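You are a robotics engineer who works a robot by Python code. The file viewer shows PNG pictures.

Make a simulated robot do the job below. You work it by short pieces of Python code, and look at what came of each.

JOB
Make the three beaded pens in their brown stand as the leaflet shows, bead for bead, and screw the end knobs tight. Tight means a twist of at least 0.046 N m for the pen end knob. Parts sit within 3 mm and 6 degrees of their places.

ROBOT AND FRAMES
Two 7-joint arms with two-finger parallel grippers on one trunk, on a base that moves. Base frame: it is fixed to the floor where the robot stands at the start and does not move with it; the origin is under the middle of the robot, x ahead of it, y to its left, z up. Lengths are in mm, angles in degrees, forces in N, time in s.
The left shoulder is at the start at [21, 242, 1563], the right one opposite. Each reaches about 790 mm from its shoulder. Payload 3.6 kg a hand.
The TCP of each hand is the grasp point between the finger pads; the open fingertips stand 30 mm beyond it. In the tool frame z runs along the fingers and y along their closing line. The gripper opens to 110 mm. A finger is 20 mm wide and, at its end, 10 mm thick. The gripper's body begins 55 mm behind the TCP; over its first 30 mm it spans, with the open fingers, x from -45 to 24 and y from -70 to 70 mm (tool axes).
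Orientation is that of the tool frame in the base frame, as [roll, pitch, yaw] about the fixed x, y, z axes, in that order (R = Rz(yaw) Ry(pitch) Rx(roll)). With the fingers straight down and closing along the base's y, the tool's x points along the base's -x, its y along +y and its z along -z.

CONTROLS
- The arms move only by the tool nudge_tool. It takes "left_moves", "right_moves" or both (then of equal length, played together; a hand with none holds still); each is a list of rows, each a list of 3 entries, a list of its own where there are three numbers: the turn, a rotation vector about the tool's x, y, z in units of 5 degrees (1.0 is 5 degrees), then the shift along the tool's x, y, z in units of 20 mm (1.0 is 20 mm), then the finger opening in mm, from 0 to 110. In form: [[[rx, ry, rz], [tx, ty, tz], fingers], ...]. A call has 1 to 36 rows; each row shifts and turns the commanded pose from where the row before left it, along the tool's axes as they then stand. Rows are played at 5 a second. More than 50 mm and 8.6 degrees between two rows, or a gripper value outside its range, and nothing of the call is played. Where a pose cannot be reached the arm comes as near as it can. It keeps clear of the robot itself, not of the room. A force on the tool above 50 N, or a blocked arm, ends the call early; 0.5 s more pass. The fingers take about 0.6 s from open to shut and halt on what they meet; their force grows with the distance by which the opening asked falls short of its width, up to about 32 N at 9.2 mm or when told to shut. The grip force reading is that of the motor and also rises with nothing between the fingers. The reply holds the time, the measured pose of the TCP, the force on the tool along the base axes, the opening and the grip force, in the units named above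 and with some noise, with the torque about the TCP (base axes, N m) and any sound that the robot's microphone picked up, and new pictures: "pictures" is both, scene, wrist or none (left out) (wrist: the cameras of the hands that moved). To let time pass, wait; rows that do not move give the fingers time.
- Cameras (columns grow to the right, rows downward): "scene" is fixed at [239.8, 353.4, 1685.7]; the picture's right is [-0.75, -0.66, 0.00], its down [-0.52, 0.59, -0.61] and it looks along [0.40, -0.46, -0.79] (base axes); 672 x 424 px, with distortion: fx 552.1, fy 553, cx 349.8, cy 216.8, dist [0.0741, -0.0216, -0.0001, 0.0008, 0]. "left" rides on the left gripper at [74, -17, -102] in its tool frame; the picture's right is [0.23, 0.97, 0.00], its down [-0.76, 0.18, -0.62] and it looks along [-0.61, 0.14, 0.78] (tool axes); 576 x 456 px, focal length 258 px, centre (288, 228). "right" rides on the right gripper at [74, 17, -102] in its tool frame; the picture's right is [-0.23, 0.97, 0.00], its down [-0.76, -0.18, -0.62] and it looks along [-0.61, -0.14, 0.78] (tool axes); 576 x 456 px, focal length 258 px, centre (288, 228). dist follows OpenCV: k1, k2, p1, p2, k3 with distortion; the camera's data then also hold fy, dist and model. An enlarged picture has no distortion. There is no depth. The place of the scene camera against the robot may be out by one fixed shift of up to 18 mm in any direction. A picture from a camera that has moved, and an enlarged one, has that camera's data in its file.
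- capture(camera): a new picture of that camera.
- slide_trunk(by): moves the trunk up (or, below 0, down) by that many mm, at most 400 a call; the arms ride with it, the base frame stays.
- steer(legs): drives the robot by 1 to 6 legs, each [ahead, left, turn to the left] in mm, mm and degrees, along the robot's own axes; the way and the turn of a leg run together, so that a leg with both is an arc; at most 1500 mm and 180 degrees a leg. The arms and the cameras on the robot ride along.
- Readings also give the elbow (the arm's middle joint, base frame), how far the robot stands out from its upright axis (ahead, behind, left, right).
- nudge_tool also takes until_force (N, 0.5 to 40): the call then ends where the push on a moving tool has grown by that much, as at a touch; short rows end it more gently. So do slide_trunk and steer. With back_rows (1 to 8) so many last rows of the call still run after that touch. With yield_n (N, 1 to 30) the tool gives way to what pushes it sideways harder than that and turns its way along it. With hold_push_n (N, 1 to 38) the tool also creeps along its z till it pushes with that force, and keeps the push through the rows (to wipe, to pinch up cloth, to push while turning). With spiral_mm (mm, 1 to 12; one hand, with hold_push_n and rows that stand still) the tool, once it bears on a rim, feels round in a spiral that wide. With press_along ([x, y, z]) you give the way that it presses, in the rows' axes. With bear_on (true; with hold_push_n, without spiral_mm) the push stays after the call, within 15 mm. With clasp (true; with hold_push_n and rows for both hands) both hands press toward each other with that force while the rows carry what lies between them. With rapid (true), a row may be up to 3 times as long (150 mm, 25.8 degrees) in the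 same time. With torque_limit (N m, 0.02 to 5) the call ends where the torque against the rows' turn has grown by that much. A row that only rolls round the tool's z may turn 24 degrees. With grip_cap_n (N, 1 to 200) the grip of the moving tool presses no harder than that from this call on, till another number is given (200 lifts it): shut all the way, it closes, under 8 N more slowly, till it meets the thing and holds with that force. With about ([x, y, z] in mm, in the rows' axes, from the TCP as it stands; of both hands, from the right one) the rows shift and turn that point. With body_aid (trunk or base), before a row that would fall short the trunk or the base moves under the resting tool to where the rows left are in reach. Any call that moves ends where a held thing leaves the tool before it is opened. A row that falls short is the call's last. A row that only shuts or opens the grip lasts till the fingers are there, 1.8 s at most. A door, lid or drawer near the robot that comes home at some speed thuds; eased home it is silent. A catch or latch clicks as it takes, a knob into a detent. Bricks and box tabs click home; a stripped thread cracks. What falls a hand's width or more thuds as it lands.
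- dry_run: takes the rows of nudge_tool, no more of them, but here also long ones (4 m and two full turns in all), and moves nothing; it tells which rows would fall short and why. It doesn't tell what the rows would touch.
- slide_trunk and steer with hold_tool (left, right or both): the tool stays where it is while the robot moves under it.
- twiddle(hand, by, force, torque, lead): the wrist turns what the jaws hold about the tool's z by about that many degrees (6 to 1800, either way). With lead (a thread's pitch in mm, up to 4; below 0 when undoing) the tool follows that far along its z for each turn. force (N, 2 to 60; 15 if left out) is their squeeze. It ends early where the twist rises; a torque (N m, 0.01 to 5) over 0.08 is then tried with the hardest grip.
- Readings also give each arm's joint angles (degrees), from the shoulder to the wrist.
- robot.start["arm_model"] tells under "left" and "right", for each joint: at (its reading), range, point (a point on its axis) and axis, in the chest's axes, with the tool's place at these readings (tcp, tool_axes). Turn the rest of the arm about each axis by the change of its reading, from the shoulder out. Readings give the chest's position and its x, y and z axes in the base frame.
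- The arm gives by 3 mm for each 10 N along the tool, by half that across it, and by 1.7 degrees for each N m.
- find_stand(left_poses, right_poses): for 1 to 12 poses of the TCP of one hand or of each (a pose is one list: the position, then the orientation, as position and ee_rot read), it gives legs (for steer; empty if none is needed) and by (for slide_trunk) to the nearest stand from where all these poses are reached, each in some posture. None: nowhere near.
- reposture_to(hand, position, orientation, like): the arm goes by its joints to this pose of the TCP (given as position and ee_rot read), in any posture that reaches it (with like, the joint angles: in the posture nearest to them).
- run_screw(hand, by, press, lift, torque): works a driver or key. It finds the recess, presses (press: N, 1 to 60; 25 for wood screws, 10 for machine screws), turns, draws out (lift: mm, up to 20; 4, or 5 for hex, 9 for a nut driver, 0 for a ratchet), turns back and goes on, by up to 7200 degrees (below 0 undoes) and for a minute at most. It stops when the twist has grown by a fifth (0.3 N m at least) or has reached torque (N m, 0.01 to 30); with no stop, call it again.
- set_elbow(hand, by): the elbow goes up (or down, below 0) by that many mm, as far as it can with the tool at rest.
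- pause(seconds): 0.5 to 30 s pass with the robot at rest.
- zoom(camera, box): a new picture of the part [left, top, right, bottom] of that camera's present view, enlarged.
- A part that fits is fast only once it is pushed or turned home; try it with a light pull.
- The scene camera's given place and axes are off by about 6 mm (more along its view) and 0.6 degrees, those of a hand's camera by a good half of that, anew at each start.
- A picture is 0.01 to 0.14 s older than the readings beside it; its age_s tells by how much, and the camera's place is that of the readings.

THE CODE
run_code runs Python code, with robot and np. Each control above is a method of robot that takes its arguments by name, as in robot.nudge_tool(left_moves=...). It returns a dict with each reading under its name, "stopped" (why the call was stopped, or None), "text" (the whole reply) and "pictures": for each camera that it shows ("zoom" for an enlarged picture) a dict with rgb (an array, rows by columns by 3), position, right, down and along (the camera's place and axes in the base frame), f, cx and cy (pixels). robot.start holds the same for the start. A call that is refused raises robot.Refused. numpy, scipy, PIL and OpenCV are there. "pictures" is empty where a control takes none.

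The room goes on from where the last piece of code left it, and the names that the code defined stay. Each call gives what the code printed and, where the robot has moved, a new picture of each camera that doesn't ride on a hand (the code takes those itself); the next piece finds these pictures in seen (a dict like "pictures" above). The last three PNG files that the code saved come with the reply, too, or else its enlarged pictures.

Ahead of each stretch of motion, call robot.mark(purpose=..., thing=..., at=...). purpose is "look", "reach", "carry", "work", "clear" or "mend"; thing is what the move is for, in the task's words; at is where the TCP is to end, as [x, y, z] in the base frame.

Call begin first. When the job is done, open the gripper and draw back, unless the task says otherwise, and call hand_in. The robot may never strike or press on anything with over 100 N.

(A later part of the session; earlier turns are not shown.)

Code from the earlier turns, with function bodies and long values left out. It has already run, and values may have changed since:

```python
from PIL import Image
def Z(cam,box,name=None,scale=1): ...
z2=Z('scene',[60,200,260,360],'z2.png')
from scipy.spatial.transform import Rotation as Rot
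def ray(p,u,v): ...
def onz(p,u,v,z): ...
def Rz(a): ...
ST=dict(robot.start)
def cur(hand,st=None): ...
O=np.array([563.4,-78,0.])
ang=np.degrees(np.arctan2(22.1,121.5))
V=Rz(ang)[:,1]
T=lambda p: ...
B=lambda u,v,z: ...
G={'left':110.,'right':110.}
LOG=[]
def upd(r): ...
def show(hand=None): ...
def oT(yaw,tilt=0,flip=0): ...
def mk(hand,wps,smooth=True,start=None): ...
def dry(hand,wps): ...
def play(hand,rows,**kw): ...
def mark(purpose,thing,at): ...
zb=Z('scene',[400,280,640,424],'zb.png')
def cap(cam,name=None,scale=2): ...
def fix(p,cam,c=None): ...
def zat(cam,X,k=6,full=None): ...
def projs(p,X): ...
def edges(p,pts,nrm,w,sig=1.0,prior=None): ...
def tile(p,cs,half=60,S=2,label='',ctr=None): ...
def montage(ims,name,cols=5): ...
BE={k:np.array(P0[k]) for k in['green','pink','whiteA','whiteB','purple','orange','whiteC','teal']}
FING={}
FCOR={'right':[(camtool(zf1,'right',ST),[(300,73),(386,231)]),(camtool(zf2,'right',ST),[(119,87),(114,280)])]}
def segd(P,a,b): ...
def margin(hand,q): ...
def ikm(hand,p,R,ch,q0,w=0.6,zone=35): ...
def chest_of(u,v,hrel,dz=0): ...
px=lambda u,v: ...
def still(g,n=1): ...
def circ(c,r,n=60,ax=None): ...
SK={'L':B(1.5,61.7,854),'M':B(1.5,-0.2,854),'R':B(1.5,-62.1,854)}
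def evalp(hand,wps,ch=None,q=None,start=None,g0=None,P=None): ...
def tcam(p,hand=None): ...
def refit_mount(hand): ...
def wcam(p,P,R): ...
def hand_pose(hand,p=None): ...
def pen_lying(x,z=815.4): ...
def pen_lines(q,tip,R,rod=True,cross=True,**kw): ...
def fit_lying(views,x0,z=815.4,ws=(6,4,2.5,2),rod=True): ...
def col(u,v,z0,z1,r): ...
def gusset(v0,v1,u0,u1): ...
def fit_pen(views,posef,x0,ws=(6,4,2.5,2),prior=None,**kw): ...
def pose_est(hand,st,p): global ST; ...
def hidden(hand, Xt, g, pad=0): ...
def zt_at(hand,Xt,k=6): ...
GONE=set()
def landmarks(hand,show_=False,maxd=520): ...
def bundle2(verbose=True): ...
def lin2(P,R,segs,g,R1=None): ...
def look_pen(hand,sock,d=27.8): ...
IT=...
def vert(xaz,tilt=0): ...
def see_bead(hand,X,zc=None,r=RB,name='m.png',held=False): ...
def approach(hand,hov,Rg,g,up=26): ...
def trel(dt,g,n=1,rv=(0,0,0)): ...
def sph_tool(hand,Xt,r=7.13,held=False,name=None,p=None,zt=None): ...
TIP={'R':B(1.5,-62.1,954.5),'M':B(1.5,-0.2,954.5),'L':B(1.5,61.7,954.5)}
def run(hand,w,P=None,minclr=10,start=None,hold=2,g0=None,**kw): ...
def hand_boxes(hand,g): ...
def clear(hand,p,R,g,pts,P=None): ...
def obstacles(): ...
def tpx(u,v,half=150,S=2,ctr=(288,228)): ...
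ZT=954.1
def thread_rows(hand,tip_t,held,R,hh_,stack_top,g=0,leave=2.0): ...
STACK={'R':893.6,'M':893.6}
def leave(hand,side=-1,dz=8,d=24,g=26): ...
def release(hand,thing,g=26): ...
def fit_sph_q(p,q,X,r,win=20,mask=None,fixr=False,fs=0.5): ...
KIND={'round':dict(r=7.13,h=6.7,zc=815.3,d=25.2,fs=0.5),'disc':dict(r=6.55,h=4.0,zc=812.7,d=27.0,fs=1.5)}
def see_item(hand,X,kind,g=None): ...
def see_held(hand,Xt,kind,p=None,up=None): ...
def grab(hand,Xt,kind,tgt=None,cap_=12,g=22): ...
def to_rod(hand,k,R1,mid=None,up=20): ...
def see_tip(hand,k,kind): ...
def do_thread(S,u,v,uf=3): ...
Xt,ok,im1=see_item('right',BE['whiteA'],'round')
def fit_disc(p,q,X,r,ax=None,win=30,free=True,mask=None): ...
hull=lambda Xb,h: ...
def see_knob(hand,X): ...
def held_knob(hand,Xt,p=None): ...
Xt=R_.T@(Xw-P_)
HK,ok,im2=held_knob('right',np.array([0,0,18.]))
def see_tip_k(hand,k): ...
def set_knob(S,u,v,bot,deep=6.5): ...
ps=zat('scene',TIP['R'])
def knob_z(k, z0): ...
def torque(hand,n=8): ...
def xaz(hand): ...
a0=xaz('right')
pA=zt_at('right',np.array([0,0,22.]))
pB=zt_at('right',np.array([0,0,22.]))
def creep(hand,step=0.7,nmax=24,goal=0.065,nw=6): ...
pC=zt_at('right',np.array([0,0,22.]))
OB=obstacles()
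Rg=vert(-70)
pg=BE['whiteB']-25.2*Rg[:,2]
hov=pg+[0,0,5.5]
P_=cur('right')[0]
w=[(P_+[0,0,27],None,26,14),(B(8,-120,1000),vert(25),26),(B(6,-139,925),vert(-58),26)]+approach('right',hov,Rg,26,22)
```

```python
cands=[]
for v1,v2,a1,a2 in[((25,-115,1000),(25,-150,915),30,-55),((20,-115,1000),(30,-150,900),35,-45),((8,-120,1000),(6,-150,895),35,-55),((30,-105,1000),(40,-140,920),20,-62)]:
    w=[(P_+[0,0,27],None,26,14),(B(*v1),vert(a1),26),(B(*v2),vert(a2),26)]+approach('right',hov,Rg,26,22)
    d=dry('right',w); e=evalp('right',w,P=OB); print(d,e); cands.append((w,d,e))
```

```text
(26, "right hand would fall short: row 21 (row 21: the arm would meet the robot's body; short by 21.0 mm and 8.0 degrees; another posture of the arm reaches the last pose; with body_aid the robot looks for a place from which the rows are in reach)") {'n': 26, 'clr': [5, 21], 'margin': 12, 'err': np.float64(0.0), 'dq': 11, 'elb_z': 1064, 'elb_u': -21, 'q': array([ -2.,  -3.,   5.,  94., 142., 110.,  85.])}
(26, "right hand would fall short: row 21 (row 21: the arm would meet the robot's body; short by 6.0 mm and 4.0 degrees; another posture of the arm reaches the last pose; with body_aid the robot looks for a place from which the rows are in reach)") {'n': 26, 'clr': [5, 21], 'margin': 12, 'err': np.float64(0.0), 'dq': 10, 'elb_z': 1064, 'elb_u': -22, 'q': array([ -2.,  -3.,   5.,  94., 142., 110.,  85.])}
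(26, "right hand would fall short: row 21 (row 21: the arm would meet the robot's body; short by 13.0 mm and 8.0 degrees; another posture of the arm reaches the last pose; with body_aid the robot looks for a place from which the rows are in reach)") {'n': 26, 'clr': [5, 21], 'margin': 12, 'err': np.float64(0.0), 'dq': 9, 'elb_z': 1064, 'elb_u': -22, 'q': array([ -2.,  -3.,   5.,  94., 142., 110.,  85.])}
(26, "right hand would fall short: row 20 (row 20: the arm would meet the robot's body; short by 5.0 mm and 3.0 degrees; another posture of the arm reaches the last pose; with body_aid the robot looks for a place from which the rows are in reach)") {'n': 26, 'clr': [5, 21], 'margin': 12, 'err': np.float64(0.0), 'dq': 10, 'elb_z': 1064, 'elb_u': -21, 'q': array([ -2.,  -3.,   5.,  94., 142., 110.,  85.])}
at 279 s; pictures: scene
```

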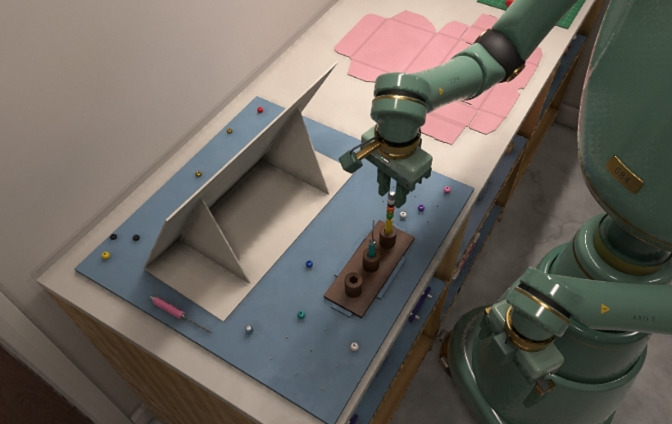

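```python
w=[(P_+[0,0,27],None,26,14),(B(28,-108,1000),vert(45),26),(B(35,-145,905),vert(-52),26),(hov+[0,0,22],Rg,26,12),(hov+[0,0,16],Rg,26,5),(hov,Rg,26,9)]
r=run('right',w,minclr=5); show('right')
Xt,ok,im1=see_item('right',BE['whiteB'],'round'); GONE.add('whiteB'); print(landmarks('right')); im1.save('m.png')
assert ok>0.7 and np.abs(Xt[:2]).max()<4
HELD,ok,im2=grab('right',Xt,'round'); print(hand_pose('right')[0][2]-815.3)
ps=zat('scene',SK['R']+[0,30,40],k=4)
montage([im1,im2,tile(ps,[projs(fix(ps,'scene'),np.vstack([circ(SK[k],15.5,24) for k in'LMR']))],200,1,ctr=(336,212))],'m.png',3)
```

```text
(27, "right hand would fall short: row 23 (row 23: the arm would meet the robot's body; short by 9.0 mm and 3.0 degrees; another posture of the arm reaches the last pose; with body_aid the robot looks for a place from which the rows are in reach)") {'n': 27, 'clr': [5, 21], 'margin': 12, 'err': np.float64(0.0), 'dq': 8, 'elb_z': 1064, 'elb_u': -22, 'q': array([ -2.,  -3.,   5.,  94., 142., 110.,  85.])}
Traceback (most recent call last):
  File "code88", line 3, in <module>
    r=run('right',w,minclr=5); show('right')
  File "code60", line 8, in run
    assert 'every' in d[1] and min(e['clr'])>=minclr
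           ^^^^^^^^^^^^^^^^^^^^^^^^^^^^^^^^^^^^^^^^^
AssertionError
at 279 s; pictures: scene
```

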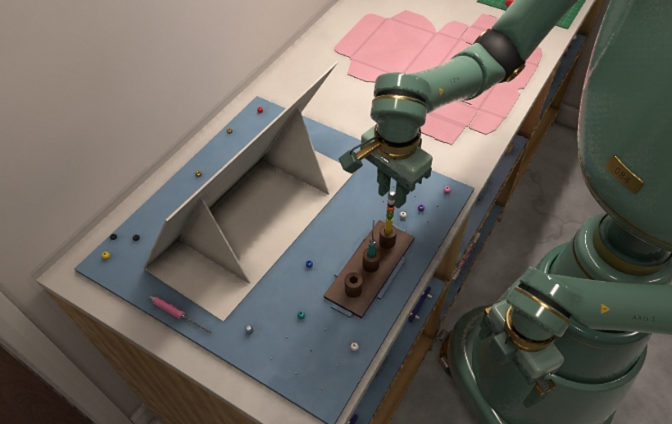

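```python
for a2,a3 in[(0,0),(-40,-50),(-52,-60),(-70,-85)]:
    w=[(P_+[0,0,27],None,26,14),(B(28,-108,1000),vert(45),26),(B(35,-145,905),vert(a2),26),(hov+[0,0,22],vert(a3),26,12),(hov+[0,0,16],vert(a3),26,5),(hov,vert(a3),26,9)]
    print(a3,dry('right',w)[1][:130],len(mk('right',w)))
for tl in(6,10):
    Rt_=Rot.from_rotvec(-tl*V,degrees=True).as_matrix().T@vert(-70); h2=BE['whiteB']-25.2*Rt_[:,2]+[0,0,5.5]
    w=[(P_+[0,0,27],None,26,14),(B(28,-108,1000),vert(45),26),(B(35,-145,905),vert(-52),26),(h2+[0,0,22],Rt_,26,12),(h2+[0,0,16],Rt_,26,5),(h2,Rt_,26,9)]
    print(tl,T(Rt_[:,2]+O),dry('right',w)[1][:130])
```

```text
0 every row is in reach 21
-50 right hand would fall short: row 20 (row 20: the arm would meet the robot's body; short by 9.0 mm and 2.0 degrees; another posture 26
-60 right hand would fall short: row 20 (row 20: the arm would meet the robot's body; short by 9.0 mm and 3.0 degrees; another posture 27
-85 right hand would fall short: row 25 (row 25: the arm would meet the robot's body; short by 11.0 mm and 4.0 degrees; another postur 30
6 [-0.1   0.   -0.99] every row is in reach
10 [-0.17  0.   -0.98] every row is in reach
at 279 s; pictures: scene
```

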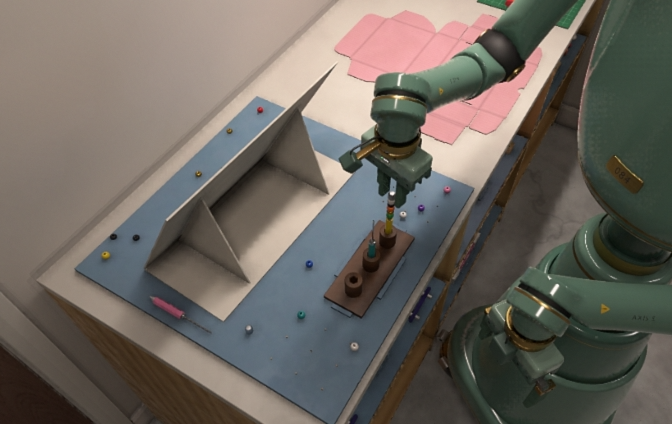

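```python
for tl in(4,5,6):
    Rg=Rot.from_rotvec(tl*V,degrees=True).as_matrix()@vert(-70); pg=BE['whiteB']-25.6*Rg[:,2]; hov=pg+[0,0,5.5]
    w=[(P_+[0,0,27],None,26,14),(B(28,-108,1000),vert(45),26),(B(35,-145,905),vert(-52),26),(hov+[0,0,22],Rg,26,12),(hov+[0,0,16],Rg,26,5),(hov,Rg,26,9)]
    if 'every' in dry('right',w+[(pg,Rg,26,3)])[1]: break
print(tl)
r=run('right',w,minclr=5); show('right')
Xt,ok,im1=see_item('right',BE['whiteB'],'round'); GONE.add('whiteB'); print(landmarks('right')); im1.save('m.png')
assert ok>0.7 and np.abs(Xt[:2]).max()<4
HELD,ok,im2=grab('right',Xt,'round',tgt=[0,0,25.7+0.2*(tl-4)],g=20); print(hand_pose('right')[0][2]-815.3)
ps=zat('scene',SK['R']+[0,30,40],k=4)
montage([im1,im2,tile(ps,[projs(fix(ps,'scene'),np.vstack([circ(SK[k],15.5,24) for k in'LMR']))],200,1,ctr=(336,212))],'m.png',3)
```

```text
5
(27, 'every row is in reach') {'n': 27, 'clr': [5, 22], 'margin': 12, 'err': np.float64(0.0), 'dq': 8, 'elb_z': 1065, 'elb_u': -22, 'q': array([  0.,  -3.,   8.,  92., 143., 114.,  80.])}
right T [   4.64 -136.53  844.5 ] z [-0.089, 0.001, -0.996] x [0.342, -0.939, -0.031] gap 26.5 gf 0.2 F [-0.2, -0.5, -0.9] M [0.02, 0.02, 0.02] 
   q [0.5, -4.3, 9.2, 91.5, 142.0, 114.0, 79.0] elbow T [-176.85 -344.21 1067.5 ]
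   stopped: None | clock 284.7
item [   3.66 -136.    815.27] tool [-0.19 -1.93 28.95] by size dz -0.1 ok 1.0 z [844.5, 843.7, 844.7]
1
F [-0.14, -0.25, 0.08]
held [ 0.14  0.05 25.9 ] ok 0.96 r 7.17 gap 13.5 grip 9.8
26.946732161866862
at 287 s; pictures: scene, m.png
```

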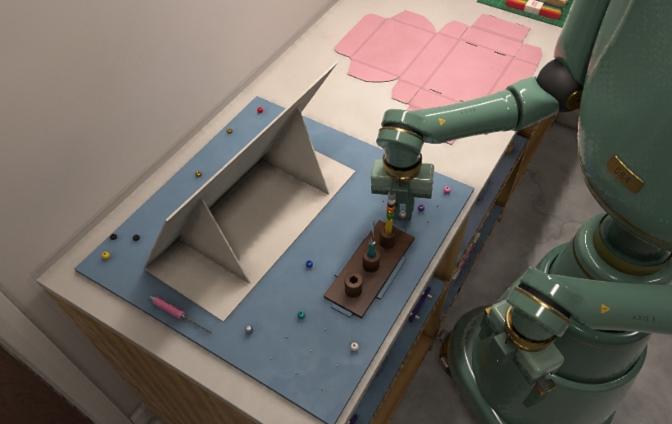

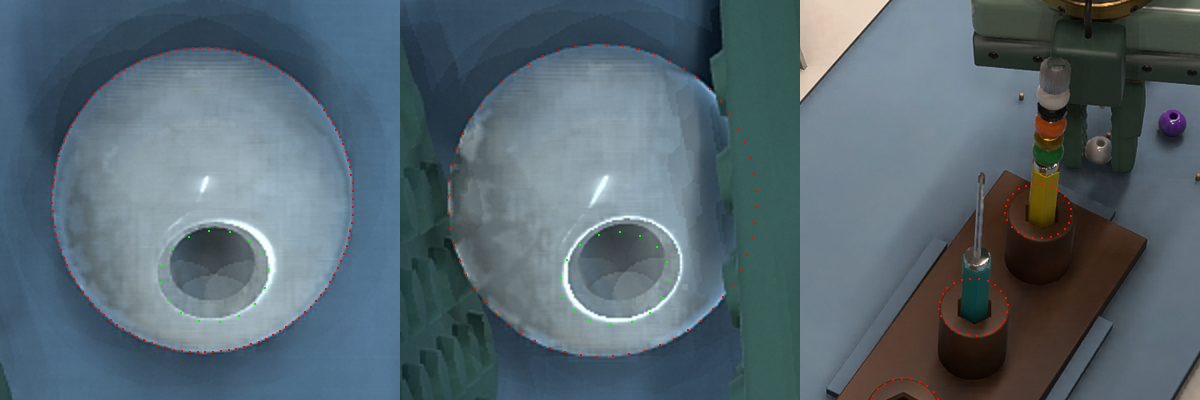

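```python
def hole_axis(hand,Xc,kind,up0,p=None):
    K=KIND[kind]; p=p or zt_at(hand,np.array(Xc,float)); q=tcam(p); ax=np.linalg.svd(up0[None])[2][[1,2,0]].T
    rr,hh_=(2.55,6.55) if kind=='round' else (2.55,3.9)
    x,c,ok=fit_disc(p,q,Xc+hh_*up0,rr,ax=ax,win=8,free=False); o,d=ray(q,x[0],x[1])
    b=d@(Xc-o); t=b-np.sqrt(max(0,hh_**2-(np.linalg.norm(Xc-o)**2-b*b))); a=(o+t*d-Xc); a/=np.linalg.norm(a)
    print('hole axis',a.round(3).tolist(),'off',np.degrees(np.arccos(a@up0)).round(1),'ok',round(ok,2)); return a,ok,tile(p,[c[::2]],100,2,ctr=projs(q,Xc)[0])
HELD=np.array([0.0,0.05,26.1]); P_,R_=cur('right'); up=R_.T@[0,0,1.]; print(up)
a,ok,im=hole_axis('right',HELD,'round',up)
def upright(R,a):
    w=R@a; ax=np.cross(w,[0,0,1.]); s=np.linalg.norm(ax); return Rot.from_rotvec(ax/max(s,1e-9)*np.arcsin(s)).as_matrix()@R
au=a+0.25*(up-a); au/=np.linalg.norm(au)
R1=upright(vert(-30),au); print(T(R1[:,2]+O)); im.save('m.png')
TIP['M']=B(1.0,-0.5,ZT)
w,hov=to_rod('right','M',R1,mid=[(B(22,-142,905),Rz(10)@R_,0,20),(B(40,-105,1002),Rz(22)@R_,0)])
print(dry('right',w+[(hov-[0,0,72],R1,0,10)]),evalp('right',w,P=OB,g0=14))
```

```text
[-0.03  0.08 -1.  ]
hole axis [0.016, 0.153, -0.988] off 4.6 ok 0.89
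[-0.06 -0.12 -0.99]
(20, 'every row is in reach') {'n': 13, 'clr': [14, 20], 'margin': 10, 'err': np.float64(0.0), 'dq': 10, 'elb_z': 1065, 'elb_u': -6, 'q': array([ 34.,  13., -30.,  86., 147., 151.,  54.])}
at 287 s; pictures: scene, m.png
```

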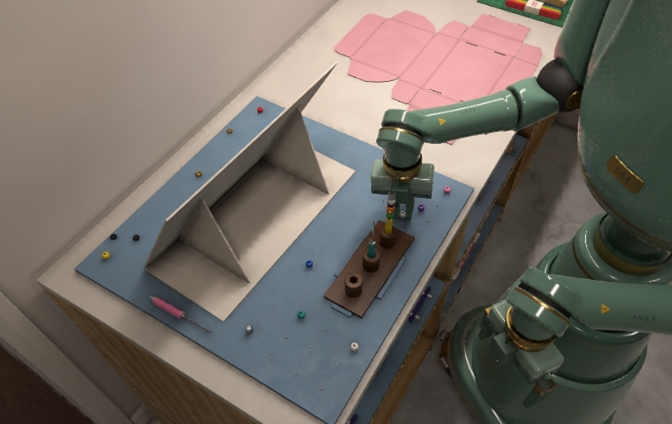

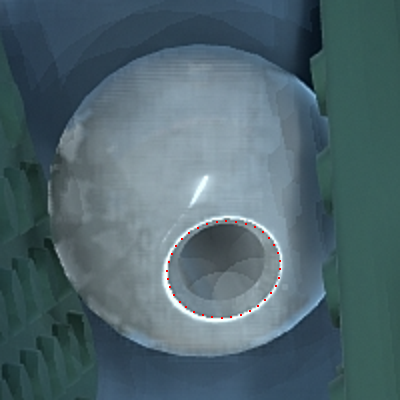

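```python
au=np.array([0.005,0.11,-1]); au/=np.linalg.norm(au); R1=upright(vert(-30),au)
w,hov=to_rod('right','M',R1,mid=[(B(22,-142,905),Rz(10)@R_,0,20),(B(40,-105,1002),Rz(22)@R_,0)])
mark('carry','white bead',hov-[0,0,58]); r=run('right',w,minclr=8,g0=14); show('right')
S=see_tip('right','M','round'); montage(S['ims'],'m.png',2)
```

```text
(13, 'every row is in reach') {'n': 13, 'clr': [14, 20], 'margin': 10, 'err': np.float64(0.0), 'dq': 10, 'elb_z': 1065, 'elb_u': -9, 'q': array([ 32.,  13., -29.,  87., 147., 150.,  54.])}
right T [  2.36   0.69 999.7 ] z [-0.051, -0.091, -0.995] x [0.866, -0.5, 0.002] gap 13.5 gf 9.7 F [0.5, 0.2, -0.7] M [0.01, -0.04, -0.01] 
   q [30.8, 11.0, -26.1, 87.6, 140.7, 153.0, 48.8] elbow T [ -36.53 -260.06 1116.7 ]
   stopped: None | clock 290.6
held [ 0.05 -0.05 26.1 ] ok 0.89 r 7.11 gap 13.5 grip 9.7
tip expected in tool [-1.45 -3.12 44.87] z [999.7, 998.3, 999.1]
at 291 s; pictures: scene, m.png
```

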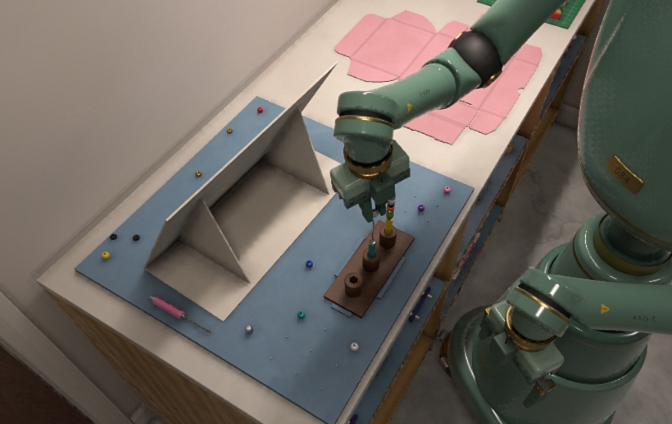

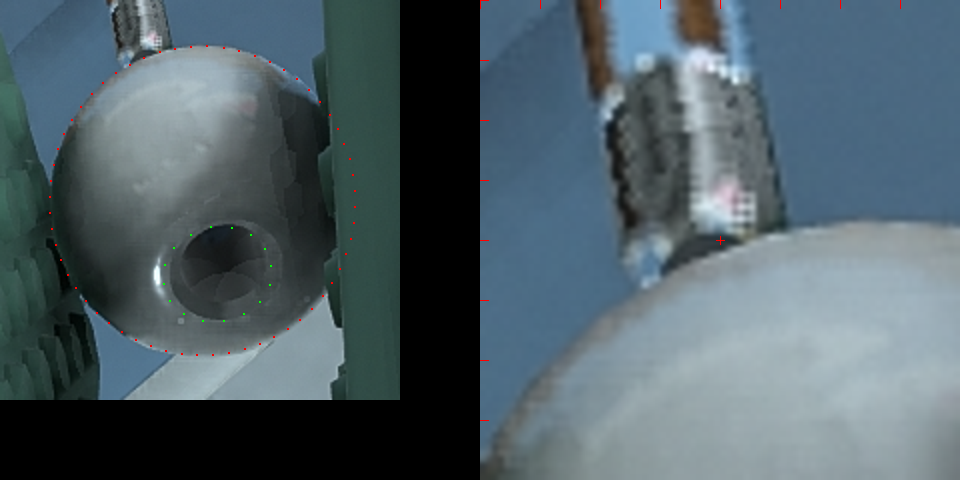

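```python
def do_thread(S,u,v,uf=3,leave=2.0):
    hand,k,K=S['hand'],S['k'],KIND[S['kind']]; uv=tpx(u,v,40,6,S['ctr']); q=wcam(S['p'],S['P'],S['R'])
    Xw=onz(q,*uv,ZT); tip_t=S['R'].T@(Xw-S['P']); print('tip',T(Xw)); TIP[k]=0.5*(TIP[k]+Xw)
    r=play(hand,thread_rows(hand,tip_t,S['held'],S['R'],K['h'],STACK[k],leave=leave),until_force=uf)
    print('went',round(S['P'][2]-hand_pose(hand)[0][2],1),'F',ST[hand+'_force'],'gap',ST[hand+'_finger_gap'])
    p=zt_at(hand,S['held']-[0,0,2],k=4); im=tile(p,[],150,1,ctr=(288,228))
    return r['stopped'] is None,im
ok,im0=do_thread(S,233,278,leave=15); im0.save('m.png'); print(ok)
```

```text
tip [  0.6    0.12 954.1 ]
lateral [-2.12 -1.41 -0.15] gap 12.3 total 57.8
went 58.2 F [0.3, -0.7, -0.6] gap 13.5
True
at 294 s; pictures: scene, m.png
```

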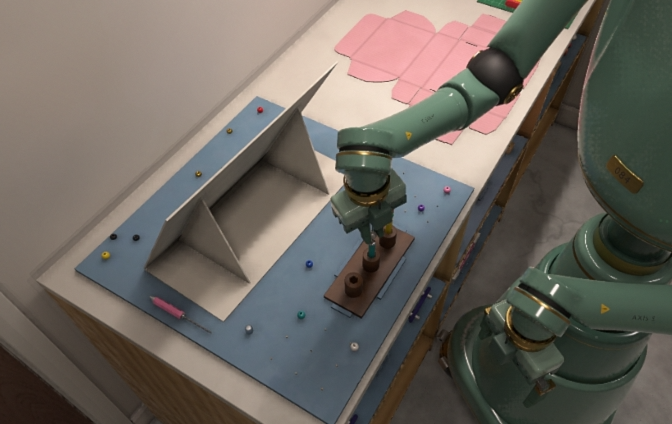

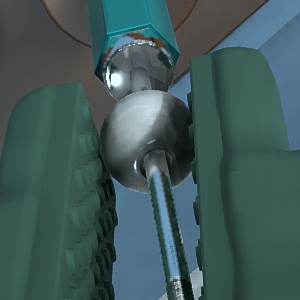

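```python
Z2=fix(z2,'scene'); A=T(onz(Z2,306,256,815.1)); Bq=T(onz(Z2,468,350,815.1)); print(A,Bq)
pp_=zat('scene',B(230,253,815),k=4); qs=fix(pp_,'scene')
xp,e=fit_pen([(pp_,qs)],lambda x:pen_lying(x,815.1),[A[0],A[1],np.degrees(np.arctan2(*(Bq-A)[1::-1]))],ws=(4,3,2),rod=False); print(xp,e)
tile(pp_,[projs(qs,np.vstack(pen_lines(qs,*pen_lying(xp,815.1))))],200,1,ctr=(336,212)).save('m.png')
zbq=fix(zb,'scene'); print('wheel',[T(onz(zbq,u,v,z)).round(0) for u,v,z in[(108,175,110),(113,200,80),(113,235,60)]])
WALL=np.array([[516,v,z] for v in np.arange(-400,900,14.) for z in np.arange(810,1500,14.)])
STACK['M']=906.6
def OBS_all(): return np.vstack([obstacles(),WALL])
OB=OBS_all()
def lean(xa,th): return oT(xa,-th,180)     # camera on the side the hand leans to
def item_pose(X,xa,th,d=26): R=lean(xa,th); return np.array(X)-d*R[:,2],R
tp,Rp_=pen_lying(xp,815.1); gpP=tp+62*Rp_[:,0]
tasks=[('red',BE['red'],115,25),('gold2',IT['gold2'],150,12),('gold3',IT['gold3'],150,0),('knob3',IT['knob3'],90,0),('yellow',BE['yellow'],150,0),('black2',IT['black2'],180,8),('black3',IT['black3'],150,0),('blue',BE['blue'],90,0),('whiteC',BE['whiteC'],90,0),('knob2',IT['knob2'],90,0),('purple',BE['purple'],120,20),('rodM',B(1,0,974),90,0),('rodMlow',B(1,0,912),90,0),('rodL',B(1,62,974),90,0)]
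def report(u0,v0,h0,dzs):
    for n,X,xa,th in tasks:
        p,R=item_pose(X,xa,th); s=n+':'
        for dz in dzs:
            ch=chest_of(u0,v0,h0,dz); sh=T(ch[0]+ch[1]@[20,242,0]); wr=T(p-190*R[:,2]); D=np.linalg.norm(sh-wr)
            if D>592: s+=f' | {dz} far {D:.0f}'; continue
            q,e,pts=ikm('left',p,R,ch,np.array([20,25,0,70,30,-115,60.]))
            s+=f' | {dz} D{D:.0f} q{q.round(0).astype(int).tolist()} e{e:.0f} el{pts[3].round(0).astype(int).tolist()} c{clear("left",p,R,24,pts,OB)}'
        print(s)
report(190,612,-135,(-200,-380))
```

```text
[307.24 256.44 815.1 ] [169.61 254.76 815.1 ]
[ 307.62  255.4  -179.92] 0.07127144173540989
wheel [array([-106., -274.,  110.]), array([-120., -264.,   80.]), array([-136., -237.,   60.])]
red: | -200 far 683 | -380 D575 q[37, 48, 19, 46, 41, -85, 54] e0 el[390, 133, 1017] c(35, 62)
gold2: | -200 far 654 | -380 D548 q[33, 39, 42, 60, 40, -120, 92] e0 el[372, 156, 980] c(18, 38)
gold3: | -200 D560 q[10, 28, 38, 54, 44, -96, 88] e0 el[412, 264, 1105] c(23, 40) | -380 D445 q[-10, 43, 42, 96, 95, -133, 129] e0 el[501, 259, 971] c(23, -43)
knob3: | -200 D581 q[18, 34, 19, 42, 51, -89, 33] e0 el[402, 222, 1134] c(15, 54) | -380 D466 q[3, 44, 33, 90, 93, -136, 72] e0 el[467, 222, 968] c(15, -10)
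yellow: | -200 D396 q[-24, -7, 49, 109, 48, -106, 91] e0 el[416, 517, 1072] c(10, 28) | -380 D252 q[-48, 10, 54, 142, 92, -124, 127] e0 el[535, 502, 1000] c(10, -55)
black2: | -200 D420 q[-11, -8, 58, 103, 31, -107, 111] e0 el[363, 472, 1054] c(23, 30) | -380 D278 q[38, -9, 97, 136, 23, -146, 77] e0 el[187, 294, 907] c(23, -28)
black3: | -200 D428 q[-14, -2, 50, 101, 45, -110, 91] e0 el[396, 459, 1056] c(27, 45) | -380 D287 q[-42, 24, 50, 134, 95, -125, 136] e0 el[554, 427, 993] c(27, -55)
blue: | -200 D556 q[25, 9, 3, 56, 37, -99, 68] e0 el[270, 281, 1098] c(41, -52) | -380 D417 q[31, 41, -22, 104, 98, -135, 122] e0 el[363, 164, 969] c(41, -49)
whiteC: | -200 D588 q[37, -7, -8, 37, 26, -89, 82] e0 el[170, 306, 1136] c(53, 47) | -380 D454 q[44, 17, -37, 93, 93, -146, 143] e0 el[220, 198, 947] c(53, -39)
knob2: | -200 D454 q[-1, -1, -1, 93, 35, -112, 83] e0 el[327, 418, 1052] c(44, 22) | -380 D293 q[27, 48, -42, 133, 98, -133, 153] e0 el[398, 169, 976] c(44, -48)
purple: | -200 far 752 | -380 far 633
rodM: | -200 D576 q[51, 4, 6, 45, 38, -118, 78] e0 el[181, 227, 1190] c(18, 61) | -380 D492 q[77, 40, -52, 82, 124, -142, 133] e0 el[263, 87, 1102] c(18, -11)
rodMlow: | -200 far 598 | -380 D495 q[63, 34, -39, 81, 111, -143, 128] e0 el[255, 110, 1044] c(6, -52)
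rodL: | -200 D532 q[39, -5, 11, 67, 38, -133, 86] e0 el[177, 287, 1142] c(54, 39) | -380 D445 q[78, 43, -59, 96, 128, -137, 144] e0 el[278, 83, 1110] c(54, -2)
at 294 s; pictures: m.png
```

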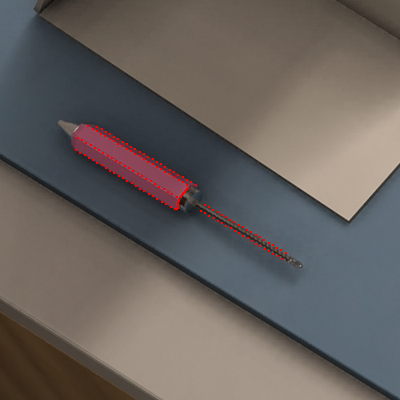

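```python
tasks=[('red',BE['red'],115,25,-380),('gold2',IT['gold2'],150,12,-350),('gold3',IT['gold3'],140,6,-180),('knob3',IT['knob3'],90,0,-200),('yellow',BE['yellow'],140,0,-180),('black2',IT['black2'],160,8,-180),('black3',IT['black3'],140,0,-180),('blue',BE['blue'],120,15,-180),('whiteC',BE['whiteC'],90,0,-180),('knob2',IT['knob2'],90,0,-180),('purple',BE['purple'],50,25,-300),('rodM',B(1,0,974),90,0,-180),('rodMlow',B(1,0,912),90,0,-180),('rodL',B(1,62,974),90,0,-180),('rodLlow',B(1,62,902),90,25,-180)]
def report(u0,v0,h0):
    print('---',u0,v0,h0)
    L=[(n,*item_pose(X,xa,th),dz) for n,X,xa,th,dz in tasks]
    R=oT(180,-25,180); L.append(('pen pick',gpP-27*R[:,2],R,-180)); R=oT(-90,65,180); L.append(('pen place',SK['L']+[0,0,24]-27*R[:,2],R,-180))
    for n,p,R,dz in L:
        ch=chest_of(u0,v0,h0,dz); sh=T(ch[0]+ch[1]@[20,242,0]); wr=T(p-190*R[:,2]); D=np.linalg.norm(sh-wr)
        if D>595: print(n,'far',round(D)); continue
        best=None
        for j7 in(90,-90):
            q,e,pts=ikm('left',p,R,ch,np.array([20,25,0,70,30,-115,j7])); m_=margin('left',q).min()
            if best is None or (e+0.01*-m_)<best[0]: best=(e-0.01*m_,q,e,pts)
        _,q,e,pts=best; print(f'{n:9s} D{D:.0f} q{q.round(0).astype(int).tolist()} e{e:.0f} el{pts[3].round(0).astype(int).tolist()} c{clear("left",p,R,24,pts,OB)}')
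report(200,612,-160); report(120,612,-150)
```

```text
--- 200 612 -160
red       D571 q[-14, 52, 72, 48, 50, -82, 46] e0 el[353, 130, 1020] c(35, 19)
gold2     D558 q[-11, 45, 79, 56, 51, -108, 86] e0 el[355, 156, 1018] c(18, 32)
gold3     D540 q[-24, 24, 59, 64, 53, -84, 79] e0 el[407, 271, 1127] c(29, 42)
knob3     D553 q[-21, 33, 55, 58, 63, -91, 33] e0 el[397, 226, 1124] c(15, 56)
yellow    D420 q[-40, 76, -63, 103, -24, -32, -120] e0 el[418, 119, 1298] c(7, 27)
black2    D433 q[-42, 77, -58, 99, -4, -30, -118] e0 el[417, 117, 1302] c(8, 29)
black3    D440 q[-40, 79, -58, 97, -23, -20, -124] e0 el[407, 109, 1310] c(23, 41)
blue      D491 q[-3, 15, 19, 82, 30, -98, 112] e0 el[285, 292, 1084] c(38, -48)
whiteC    D525 q[13, 11, 4, 70, 41, -101, 94] e0 el[195, 289, 1092] c(53, 9)
knob2     D413 q[-22, 10, 10, 104, 44, -101, 94] e0 el[368, 353, 1089] c(44, -6)
purple    D567 q[36, 25, 45, 51, 25, -79, 0] e0 el[139, 170, 1041] c(0, -9)
rodM      D499 q[23, 19, 28, 79, 58, -139, 92] e0 el[176, 222, 1127] c(18, 4)
rodMlow   D527 q[19, 24, 19, 69, 54, -118, 84] e0 el[199, 211, 1127] c(6, -5)
rodL      D454 q[22, 3, 37, 93, 49, -148, 90] e0 el[146, 298, 1106] c(54, 44)
rodLlow   D449 q[1, 18, 4, 95, 29, -106, 100] e0 el[265, 272, 1089] c(40, -38)
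pen pick  D407 q[-27, 37, -19, 106, 64, -113, -137] e0 el[410, 237, 1145] c(36, -26)
pen place D505 q[21, 37, -67, 77, 23, -116, -13] e0 el[222, 184, 1142] c(14, -16)
--- 120 612 -150
red       D589 q[-1, 60, 55, 36, 53, -75, 37] e0 el[320, 122, 1046] c(35, -4)
gold2     D578 q[-3, 53, 66, 44, 51, -99, 78] e0 el[332, 150, 1045] c(18, 15)
gold3     D562 q[-18, 32, 53, 53, 54, -80, 70] e0 el[371, 264, 1139] c(29, 56)
knob3     D575 q[4, 33, 74, 46, 33, -94, 11] e0 el[299, 215, 1117] c(15, 40)
yellow    D443 q[-40, 79, -62, 97, -35, -23, -121] e0 el[414, 155, 1310] c(7, 27)
black2    D456 q[-40, 79, -58, 93, -9, -21, -126] e0 el[411, 153, 1311] c(8, 29)
black3    D463 q[-37, 3, 59, 91, 60, -89, 74] e0 el[395, 443, 1126] c(23, 45)
blue      D485 q[-5, 16, 14, 84, 31, -95, 106] e0 el[266, 311, 1085] c(38, -32)
whiteC    D508 q[9, 10, 0, 76, 42, -103, 90] e0 el[185, 310, 1085] c(53, 30)
knob2     D407 q[-25, 14, 7, 106, 46, -99, 88] e0 el[351, 376, 1098] c(44, 1)
purple    D563 q[29, 38, 7, 53, 54, -73, 13] e0 el[185, 147, 1052] c(0, -39)
rodM      D491 q[23, 17, 23, 82, 61, -141, 89] e0 el[156, 235, 1122] c(18, 14)
rodMlow   D519 q[19, 22, 15, 72, 55, -119, 81] e0 el[181, 227, 1122] c(6, -3)
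rodL      D443 q[21, 0, 33, 96, 49, -150, 85] e0 el[116, 312, 1101] c(54, 72)
rodLlow   D434 q[-1, 20, -1, 99, 30, -103, 95] e0 el[256, 291, 1090] c(40, -23)
pen pick  D403 q[-27, 43, -24, 107, 60, -107, -143] e0 el[400, 257, 1164] c(36, -21)
pen place D489 q[22, 39, -73, 83, 18, -114, -14] e0 el[221, 190, 1145] c(14, -14)
at 294 s; pictures: none, as the robot has not moved
```

```python
OBA=np.vstack([obstacles(),col(1.5,62,854,962,7),col(1.5,0,854,962,7)])
def worst(sh,wr,sw=(-25,0,25,50,80)):
    D=np.linalg.norm(wr-sh); e=(wr-sh)/D; a=(313.4**2-289.5**2+D*D)/(2*D); r=np.sqrt(max(0,313.4**2-a*a))+8
    dn=np.array([0,0,-1.])+e*e[2]; dn/=np.linalg.norm(dn); out=np.cross(dn,e)*-1
    if np.cross(e,out)[2]<0: out=-out
    c=[]
    for s in np.radians(sw):
        el=sh+a*e+r*(np.cos(s)*dn+np.sin(s)*out); c.append(round(min(segd(OBA,sh,el)-60,segd(OBA,el,wr)-50,516-el[0]-60)))
    return c
def best_dz(u0,v0,h0,p,R,Dm=580):
    wr=T(p-190*R[:,2])
    for dz in range(80,-520,-10):
        ch=chest_of(u0,v0,h0,dz); sh=T(ch[0]+ch[1]@[20,242,0])
        if np.linalg.norm(sh-wr)<=Dm: return dz,sh,wr
    return None,sh,wr
L=[('red',*item_pose(BE['red'],110,25)),('gold2',*item_pose(IT['gold2'],135,14)),('gold3',*item_pose(IT['gold3'],140,0)),('knob3',*item_pose(IT['knob3'],90,0)),('yellow',*item_pose(BE['yellow'],140,0)),('black2',*item_pose(IT['black2'],160,8)),('blue',*item_pose(BE['blue'],122,20)),('whiteC',*item_pose(BE['whiteC'],90,0)),('rodMlow',*item_pose(B(1,0,912),90,0)),('rodLlow',*item_pose(B(1,62,902),120,25))]
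R=oT(180,-30,180); L.append(('pick',gpP-27*R[:,2],R)); R=oT(-90,60,180); L.append(('place',SK['L']+[0,0,24]-27*R[:,2],R))
for st in[(150,612,-145),(190,612,-145),(110,612,-140)]:
    print(st)
    for n,p,R in L:
        dz,sh,wr=best_dz(*st,p,R); print('  ',n,dz,worst(sh,wr) if dz is not None else '',end=';')
    print()
```

```text
(150, 612, -145)
   red -380 [-35, -8, 19, 42, 52];   gold2 -300 [2, 29, 65, 61, 36];   gold3 -170 [44, 73, 84, 47, 17];   knob3 -190 [27, 55, 94, 63, 36];   yellow -10 [120, 127, 124, 83, 38];   black2 -20 [110, 118, 117, 78, 37];   blue -90 [46, 24, 12, 11, 22];   whiteC -130 [74, 72, 47, 49, 74];   rodMlow -120 [104, 79, 78, 89, 106];   rodLlow -60 [113, 113, 103, 110, 113];   pick -20 [37, 29, 18, 6, -3];   place -90 [105, 81, 58, 47, 58];
(190, 612, -145)
   red -350 [-4, 24, 60, 54, 31];   gold2 -280 [30, 57, 71, 38, 14];   gold3 -150 [75, 101, 62, 27, 1];   knob3 -180 [48, 79, 74, 39, 14];   yellow 0 [127, 128, 94, 51, 7];   black2 -10 [118, 120, 87, 47, 9];   blue -110 [30, 8, -2, 0, 13];   whiteC -160 [74, 52, 28, 33, 67];   rodMlow -160 [74, 51, 54, 71, 92];   rodLlow -100 [113, 87, 76, 87, 112];   pick -30 [33, 24, 12, 1, -8];   place -120 [95, 67, 40, 26, 40];
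(110, 612, -140)
   red -410 [-52, -31, -8, 14, 32];   gold2 -330 [-18, 8, 39, 66, 50];   gold3 -190 [32, 60, 97, 62, 33];   knob3 -210 [15, 41, 79, 77, 51];   yellow -20 [115, 126, 128, 96, 52];   black2 -30 [105, 115, 120, 92, 52];   blue -90 [46, 31, 16, 14, 24];   whiteC -120 [74, 74, 60, 59, 74];   rodMlow -120 [111, 83, 78, 91, 108];   rodLlow -50 [113, 113, 113, 113, 113];   pick -20 [41, 34, 24, 12, 1];   place -80 [114, 92, 71, 59, 66];
at 294 s; pictures: none, as the robot has not moved
```

```python
release('right','white bead',g=26)
def both(wl,wr,hold=0,**kw):
    a=mk('left',wl); b=mk('right',wr); n=max(len(a),len(b))+hold
    a+=still(a[-1][2],n-len(a)); b+=still(b[-1][2],n-len(b))
    d=robot.dry_run(left_moves=a,right_moves=b)['text']; print(d); assert 'every' in d
    r=upd(robot.nudge_tool(left_moves=a,right_moves=b,**kw)); G['left']=a[-1][2]; G['right']=b[-1][2]; return r
PL,RL=cur('left'); P_,R_=cur('right')
# the left camera against its fingertips, while the fingers are still wide open
g1=Z('left',[140,140,236,216]); g2=Z('left',[335,180,431,256])
montage([Image.fromarray(p['rgb']) for p in(g1,g2)],'m.png',2)
r=both([(PL+[0,0,90],RL,28,25)],[(P_+[0,0,55],None,26,18),(B(-15,-15,1020),vert(-30),26,25)]); show()
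def arc_pts(u,v,h,leg,n=20):
    out=[]
    for t in np.linspace(0,1,n):
        a=np.radians(leg[2]*t); k=t if abs(a)<1e-6 else t*np.sin(a/2)/(a/2)
        d=k*Rz(h+leg[2]*t/2)[:2,:2]@np.array(leg[:2]); out.append((u+d[0],v+d[1],h+leg[2]*t))
    return out
def base_now():
    x,y,hd=ST['robot x, y, heading']; t=T([x,y,0]); return t[0],t[1],(hd-ang+180)%360-180
def legs_through(pts):
    u,v,h=base_now(); legs=[]; tr=[]
    for u1,v1,h1 in pts:
        th=h1-h; a=np.radians(th); k=1 if abs(a)<1e-6 else (a/2)/np.sin(a/2); w=k*Rz(-h-th/2)[:2,:2]@np.array([u1-u,v1-v])
        legs.append([float(w[0]),float(w[1]),float(th)]); tr+=arc_pts(u,v,h,legs[-1]); u,v,h=u1,v1,h1
    return legs,np.array(tr)
def drive_check(tr,dz=0):
    u,v,h=base_now(); dt=np.hypot(np.maximum(-103-tr[:,0],0),np.maximum(tr[:,1]-323,0)); res={'table':dt.min().round(),'wall':(516-tr[:,0].max()).round()}
    for hd in('left','right'):
        p=T(cur(hd)[0]); b=Rz(-h)@(p-[u,v,0]); c=[]
        for a,bb,hh_ in tr:
            X=Rz(hh_)@b+[a,bb,dz]; c.append(min(segd(OBA,X-[0,0,30],X+[0,0,200])-30,segd(OBA,X+[0,0,80],X+[0,0,200])-105,516-X[0]-105))
        res[hd]=round(min(c))
    return res
legs,tr=legs_through([(-440,300,-15),(-290,630,-80),(20,635,-140)]); print(legs,drive_check(tr,100))
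```

```text
every row is in reach
left T [-282.14   69.92  955.9 ] z [-0.001, -0.004, -1.0] x [-0.565, -0.825, 0.003] gap 28.3 gf 0.1 F [-0.4, 0.2, -0.1] M [-0.01, -0.01, 0.01] 
   q [6.0, -3.2, -23.8, 106.0, 56.5, -144.7, 81.1] elbow T [-520.58  -79.22 1066.8 ]
right T [ -15.23  -16.13 1019.7 ] z [0.002, -0.003, -1.0] x [0.866, -0.5, 0.003] gap 25.5 gf 0.0 F [-0.1, 0.1, 0.4] M [0.01, 0.01, 0.01] 
   q [26.3, 14.2, -27.7, 101.4, 138.5, 156.1, 51.5] elbow T [ -37.75 -285.76 1111.  ]
   stopped: None | clock 296.6
[[163.36703751815764, 579.6018902930754, -70.5910037681129], [-149.87159952258054, 352.117330893245, -65.0], [-115.95064258749295, 303.2627682402474, -60.0]] {'table': np.float64(292.0), 'wall': np.float64(496.0), 'left': 203, 'right': 102}
at 297 s; pictures: scene, m.png
```

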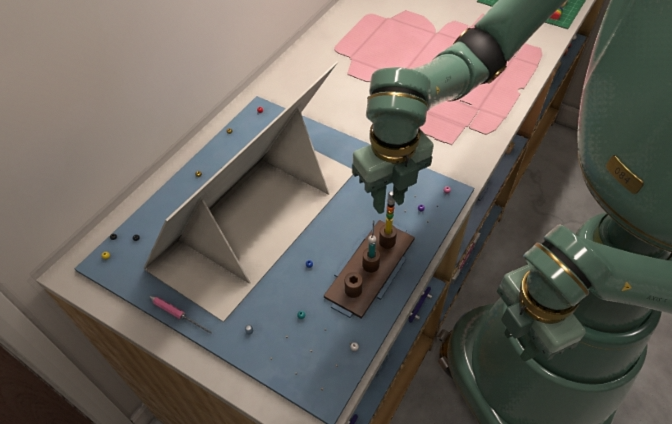

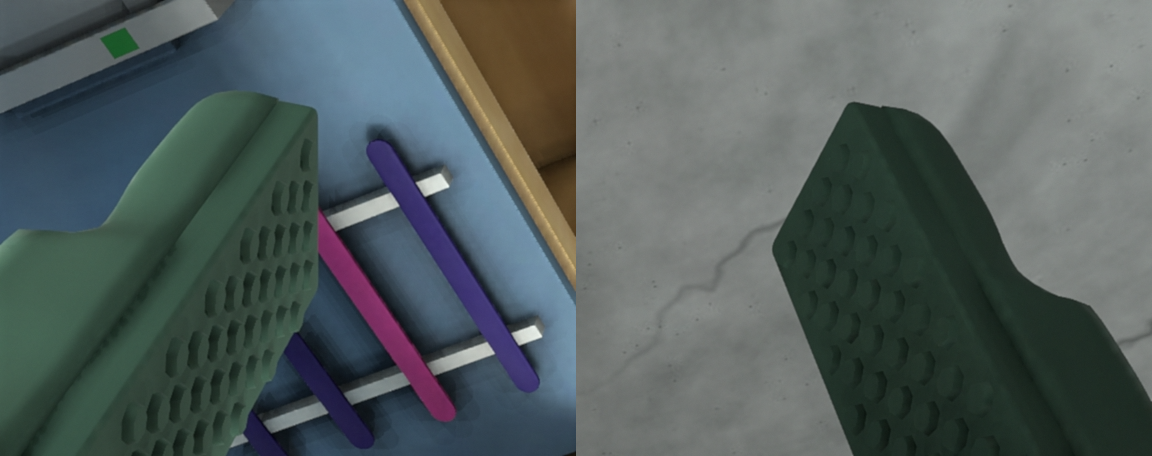

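```python
FING['left']=[]
for p,a,b,sgn in [(g1,(318,125),(318,275),-1),(g2,(266,118),(204,232),1)]:
    p['cam']='left'; a=np.array(a,float);b=np.array(b,float); pts=a+np.linspace(0.1,1,4)[:,None]*(b-a); t=(b-a)/np.linalg.norm(b-a)
    e,g=edges(p,pts,np.tile([t[1],-t[0]],(4,1)),4); FING['left'].append((p,e,sgn))
FCOR['left']=[(g1,[(315,107),(318,293)]),(g2,[(275,102),(196,248)])]
E=bundle2(False)
for hd in('right','left'):
    print(hd,[np.round(np.mean([onz(tcam(p,hd),u,v,30)[1] for u,v in e_]),2) for p,e_,sg in FING[hd]],np.round([onz(tcam(p,hd),u,v,30)[0] for p,e_ in FCOR[hd] for u,v in e_],2))
mark('reach','pink pen',gpP)
r=upd(robot.slide_trunk(by=100))
legs,tr=legs_through([(-440,300,-15),(-290,630,-80),(20,635,-140)])
r=upd(robot.steer(legs=legs)); print(r['stopped'],r['text'][-200:]); print(base_now()); show()
cap('left','l.png',1.5)
```

```text
scene [-4.3   9.62  4.55  0.48  0.5  -0.26] rms 0.43 bead z 815.07 +- 0.41
right [ 72.05  16.77 -99.78] change [-0.07  0.03 -0.09  0.01 -0.01 -0.01] sd [0.3  0.19 0.46 0.06 0.05 0.06]
left [  78.39  -18.12 -103.98] change [ 0.36  0.05  0.13 -0.02  0.01 -0.01] sd [0.81 0.43 0.76 0.16 0.11 0.11]
right [np.float64(-55.98), np.float64(55.98)] [  9.14 -10.41   9.14 -10.  ]
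left [np.float64(-55.36), np.float64(55.36)] [  9.67 -10.12   9.57  -9.5 ]
None  -129.9]
stands out: [476.0, 315.0, 302.0, 324.0]
chest position: [471.0, 546.8, 1477.0]
chest axes: [[-0.6443, -0.7648, -0.0082], [0.7648, -0.6443, -0.0005], [-0.0049, -0.0066, 1.0]]
cut short: leg 1
(np.float64(20.60892848761121), np.float64(635.7752449306222), np.float64(-140.20899623188714))
left T [-172.21  345.19 1056.2 ] z [0.003, -0.004, -1.0] x [0.772, 0.636, 0.0] gap 28.3 gf 0.0 F [0.2, 0.0, -0.4] M [-0.02, 0.02, -0.02] 
   q [6.8, -1.3, -25.8, 104.5, 58.4, -144.0, 83.2] elbow T [  99.63  409.18 1170.3 ]
right T [-404.25  499.41 1120.4 ] z [0.001, 0.004, -1.0] x [-0.696, 0.718, 0.002] gap 25.5 gf 0.1 F [0.7, -0.5, -0.6] M [-0.03, 0.02, -0.04] 
   q [22.9, 6.0, -19.3, 99.1, 119.5, 164.4, 33.6] elbow T [-277.04  732.2  1200.6 ]
   stopped: None | clock 308.2
at 308 s; pictures: scene, l.png
```

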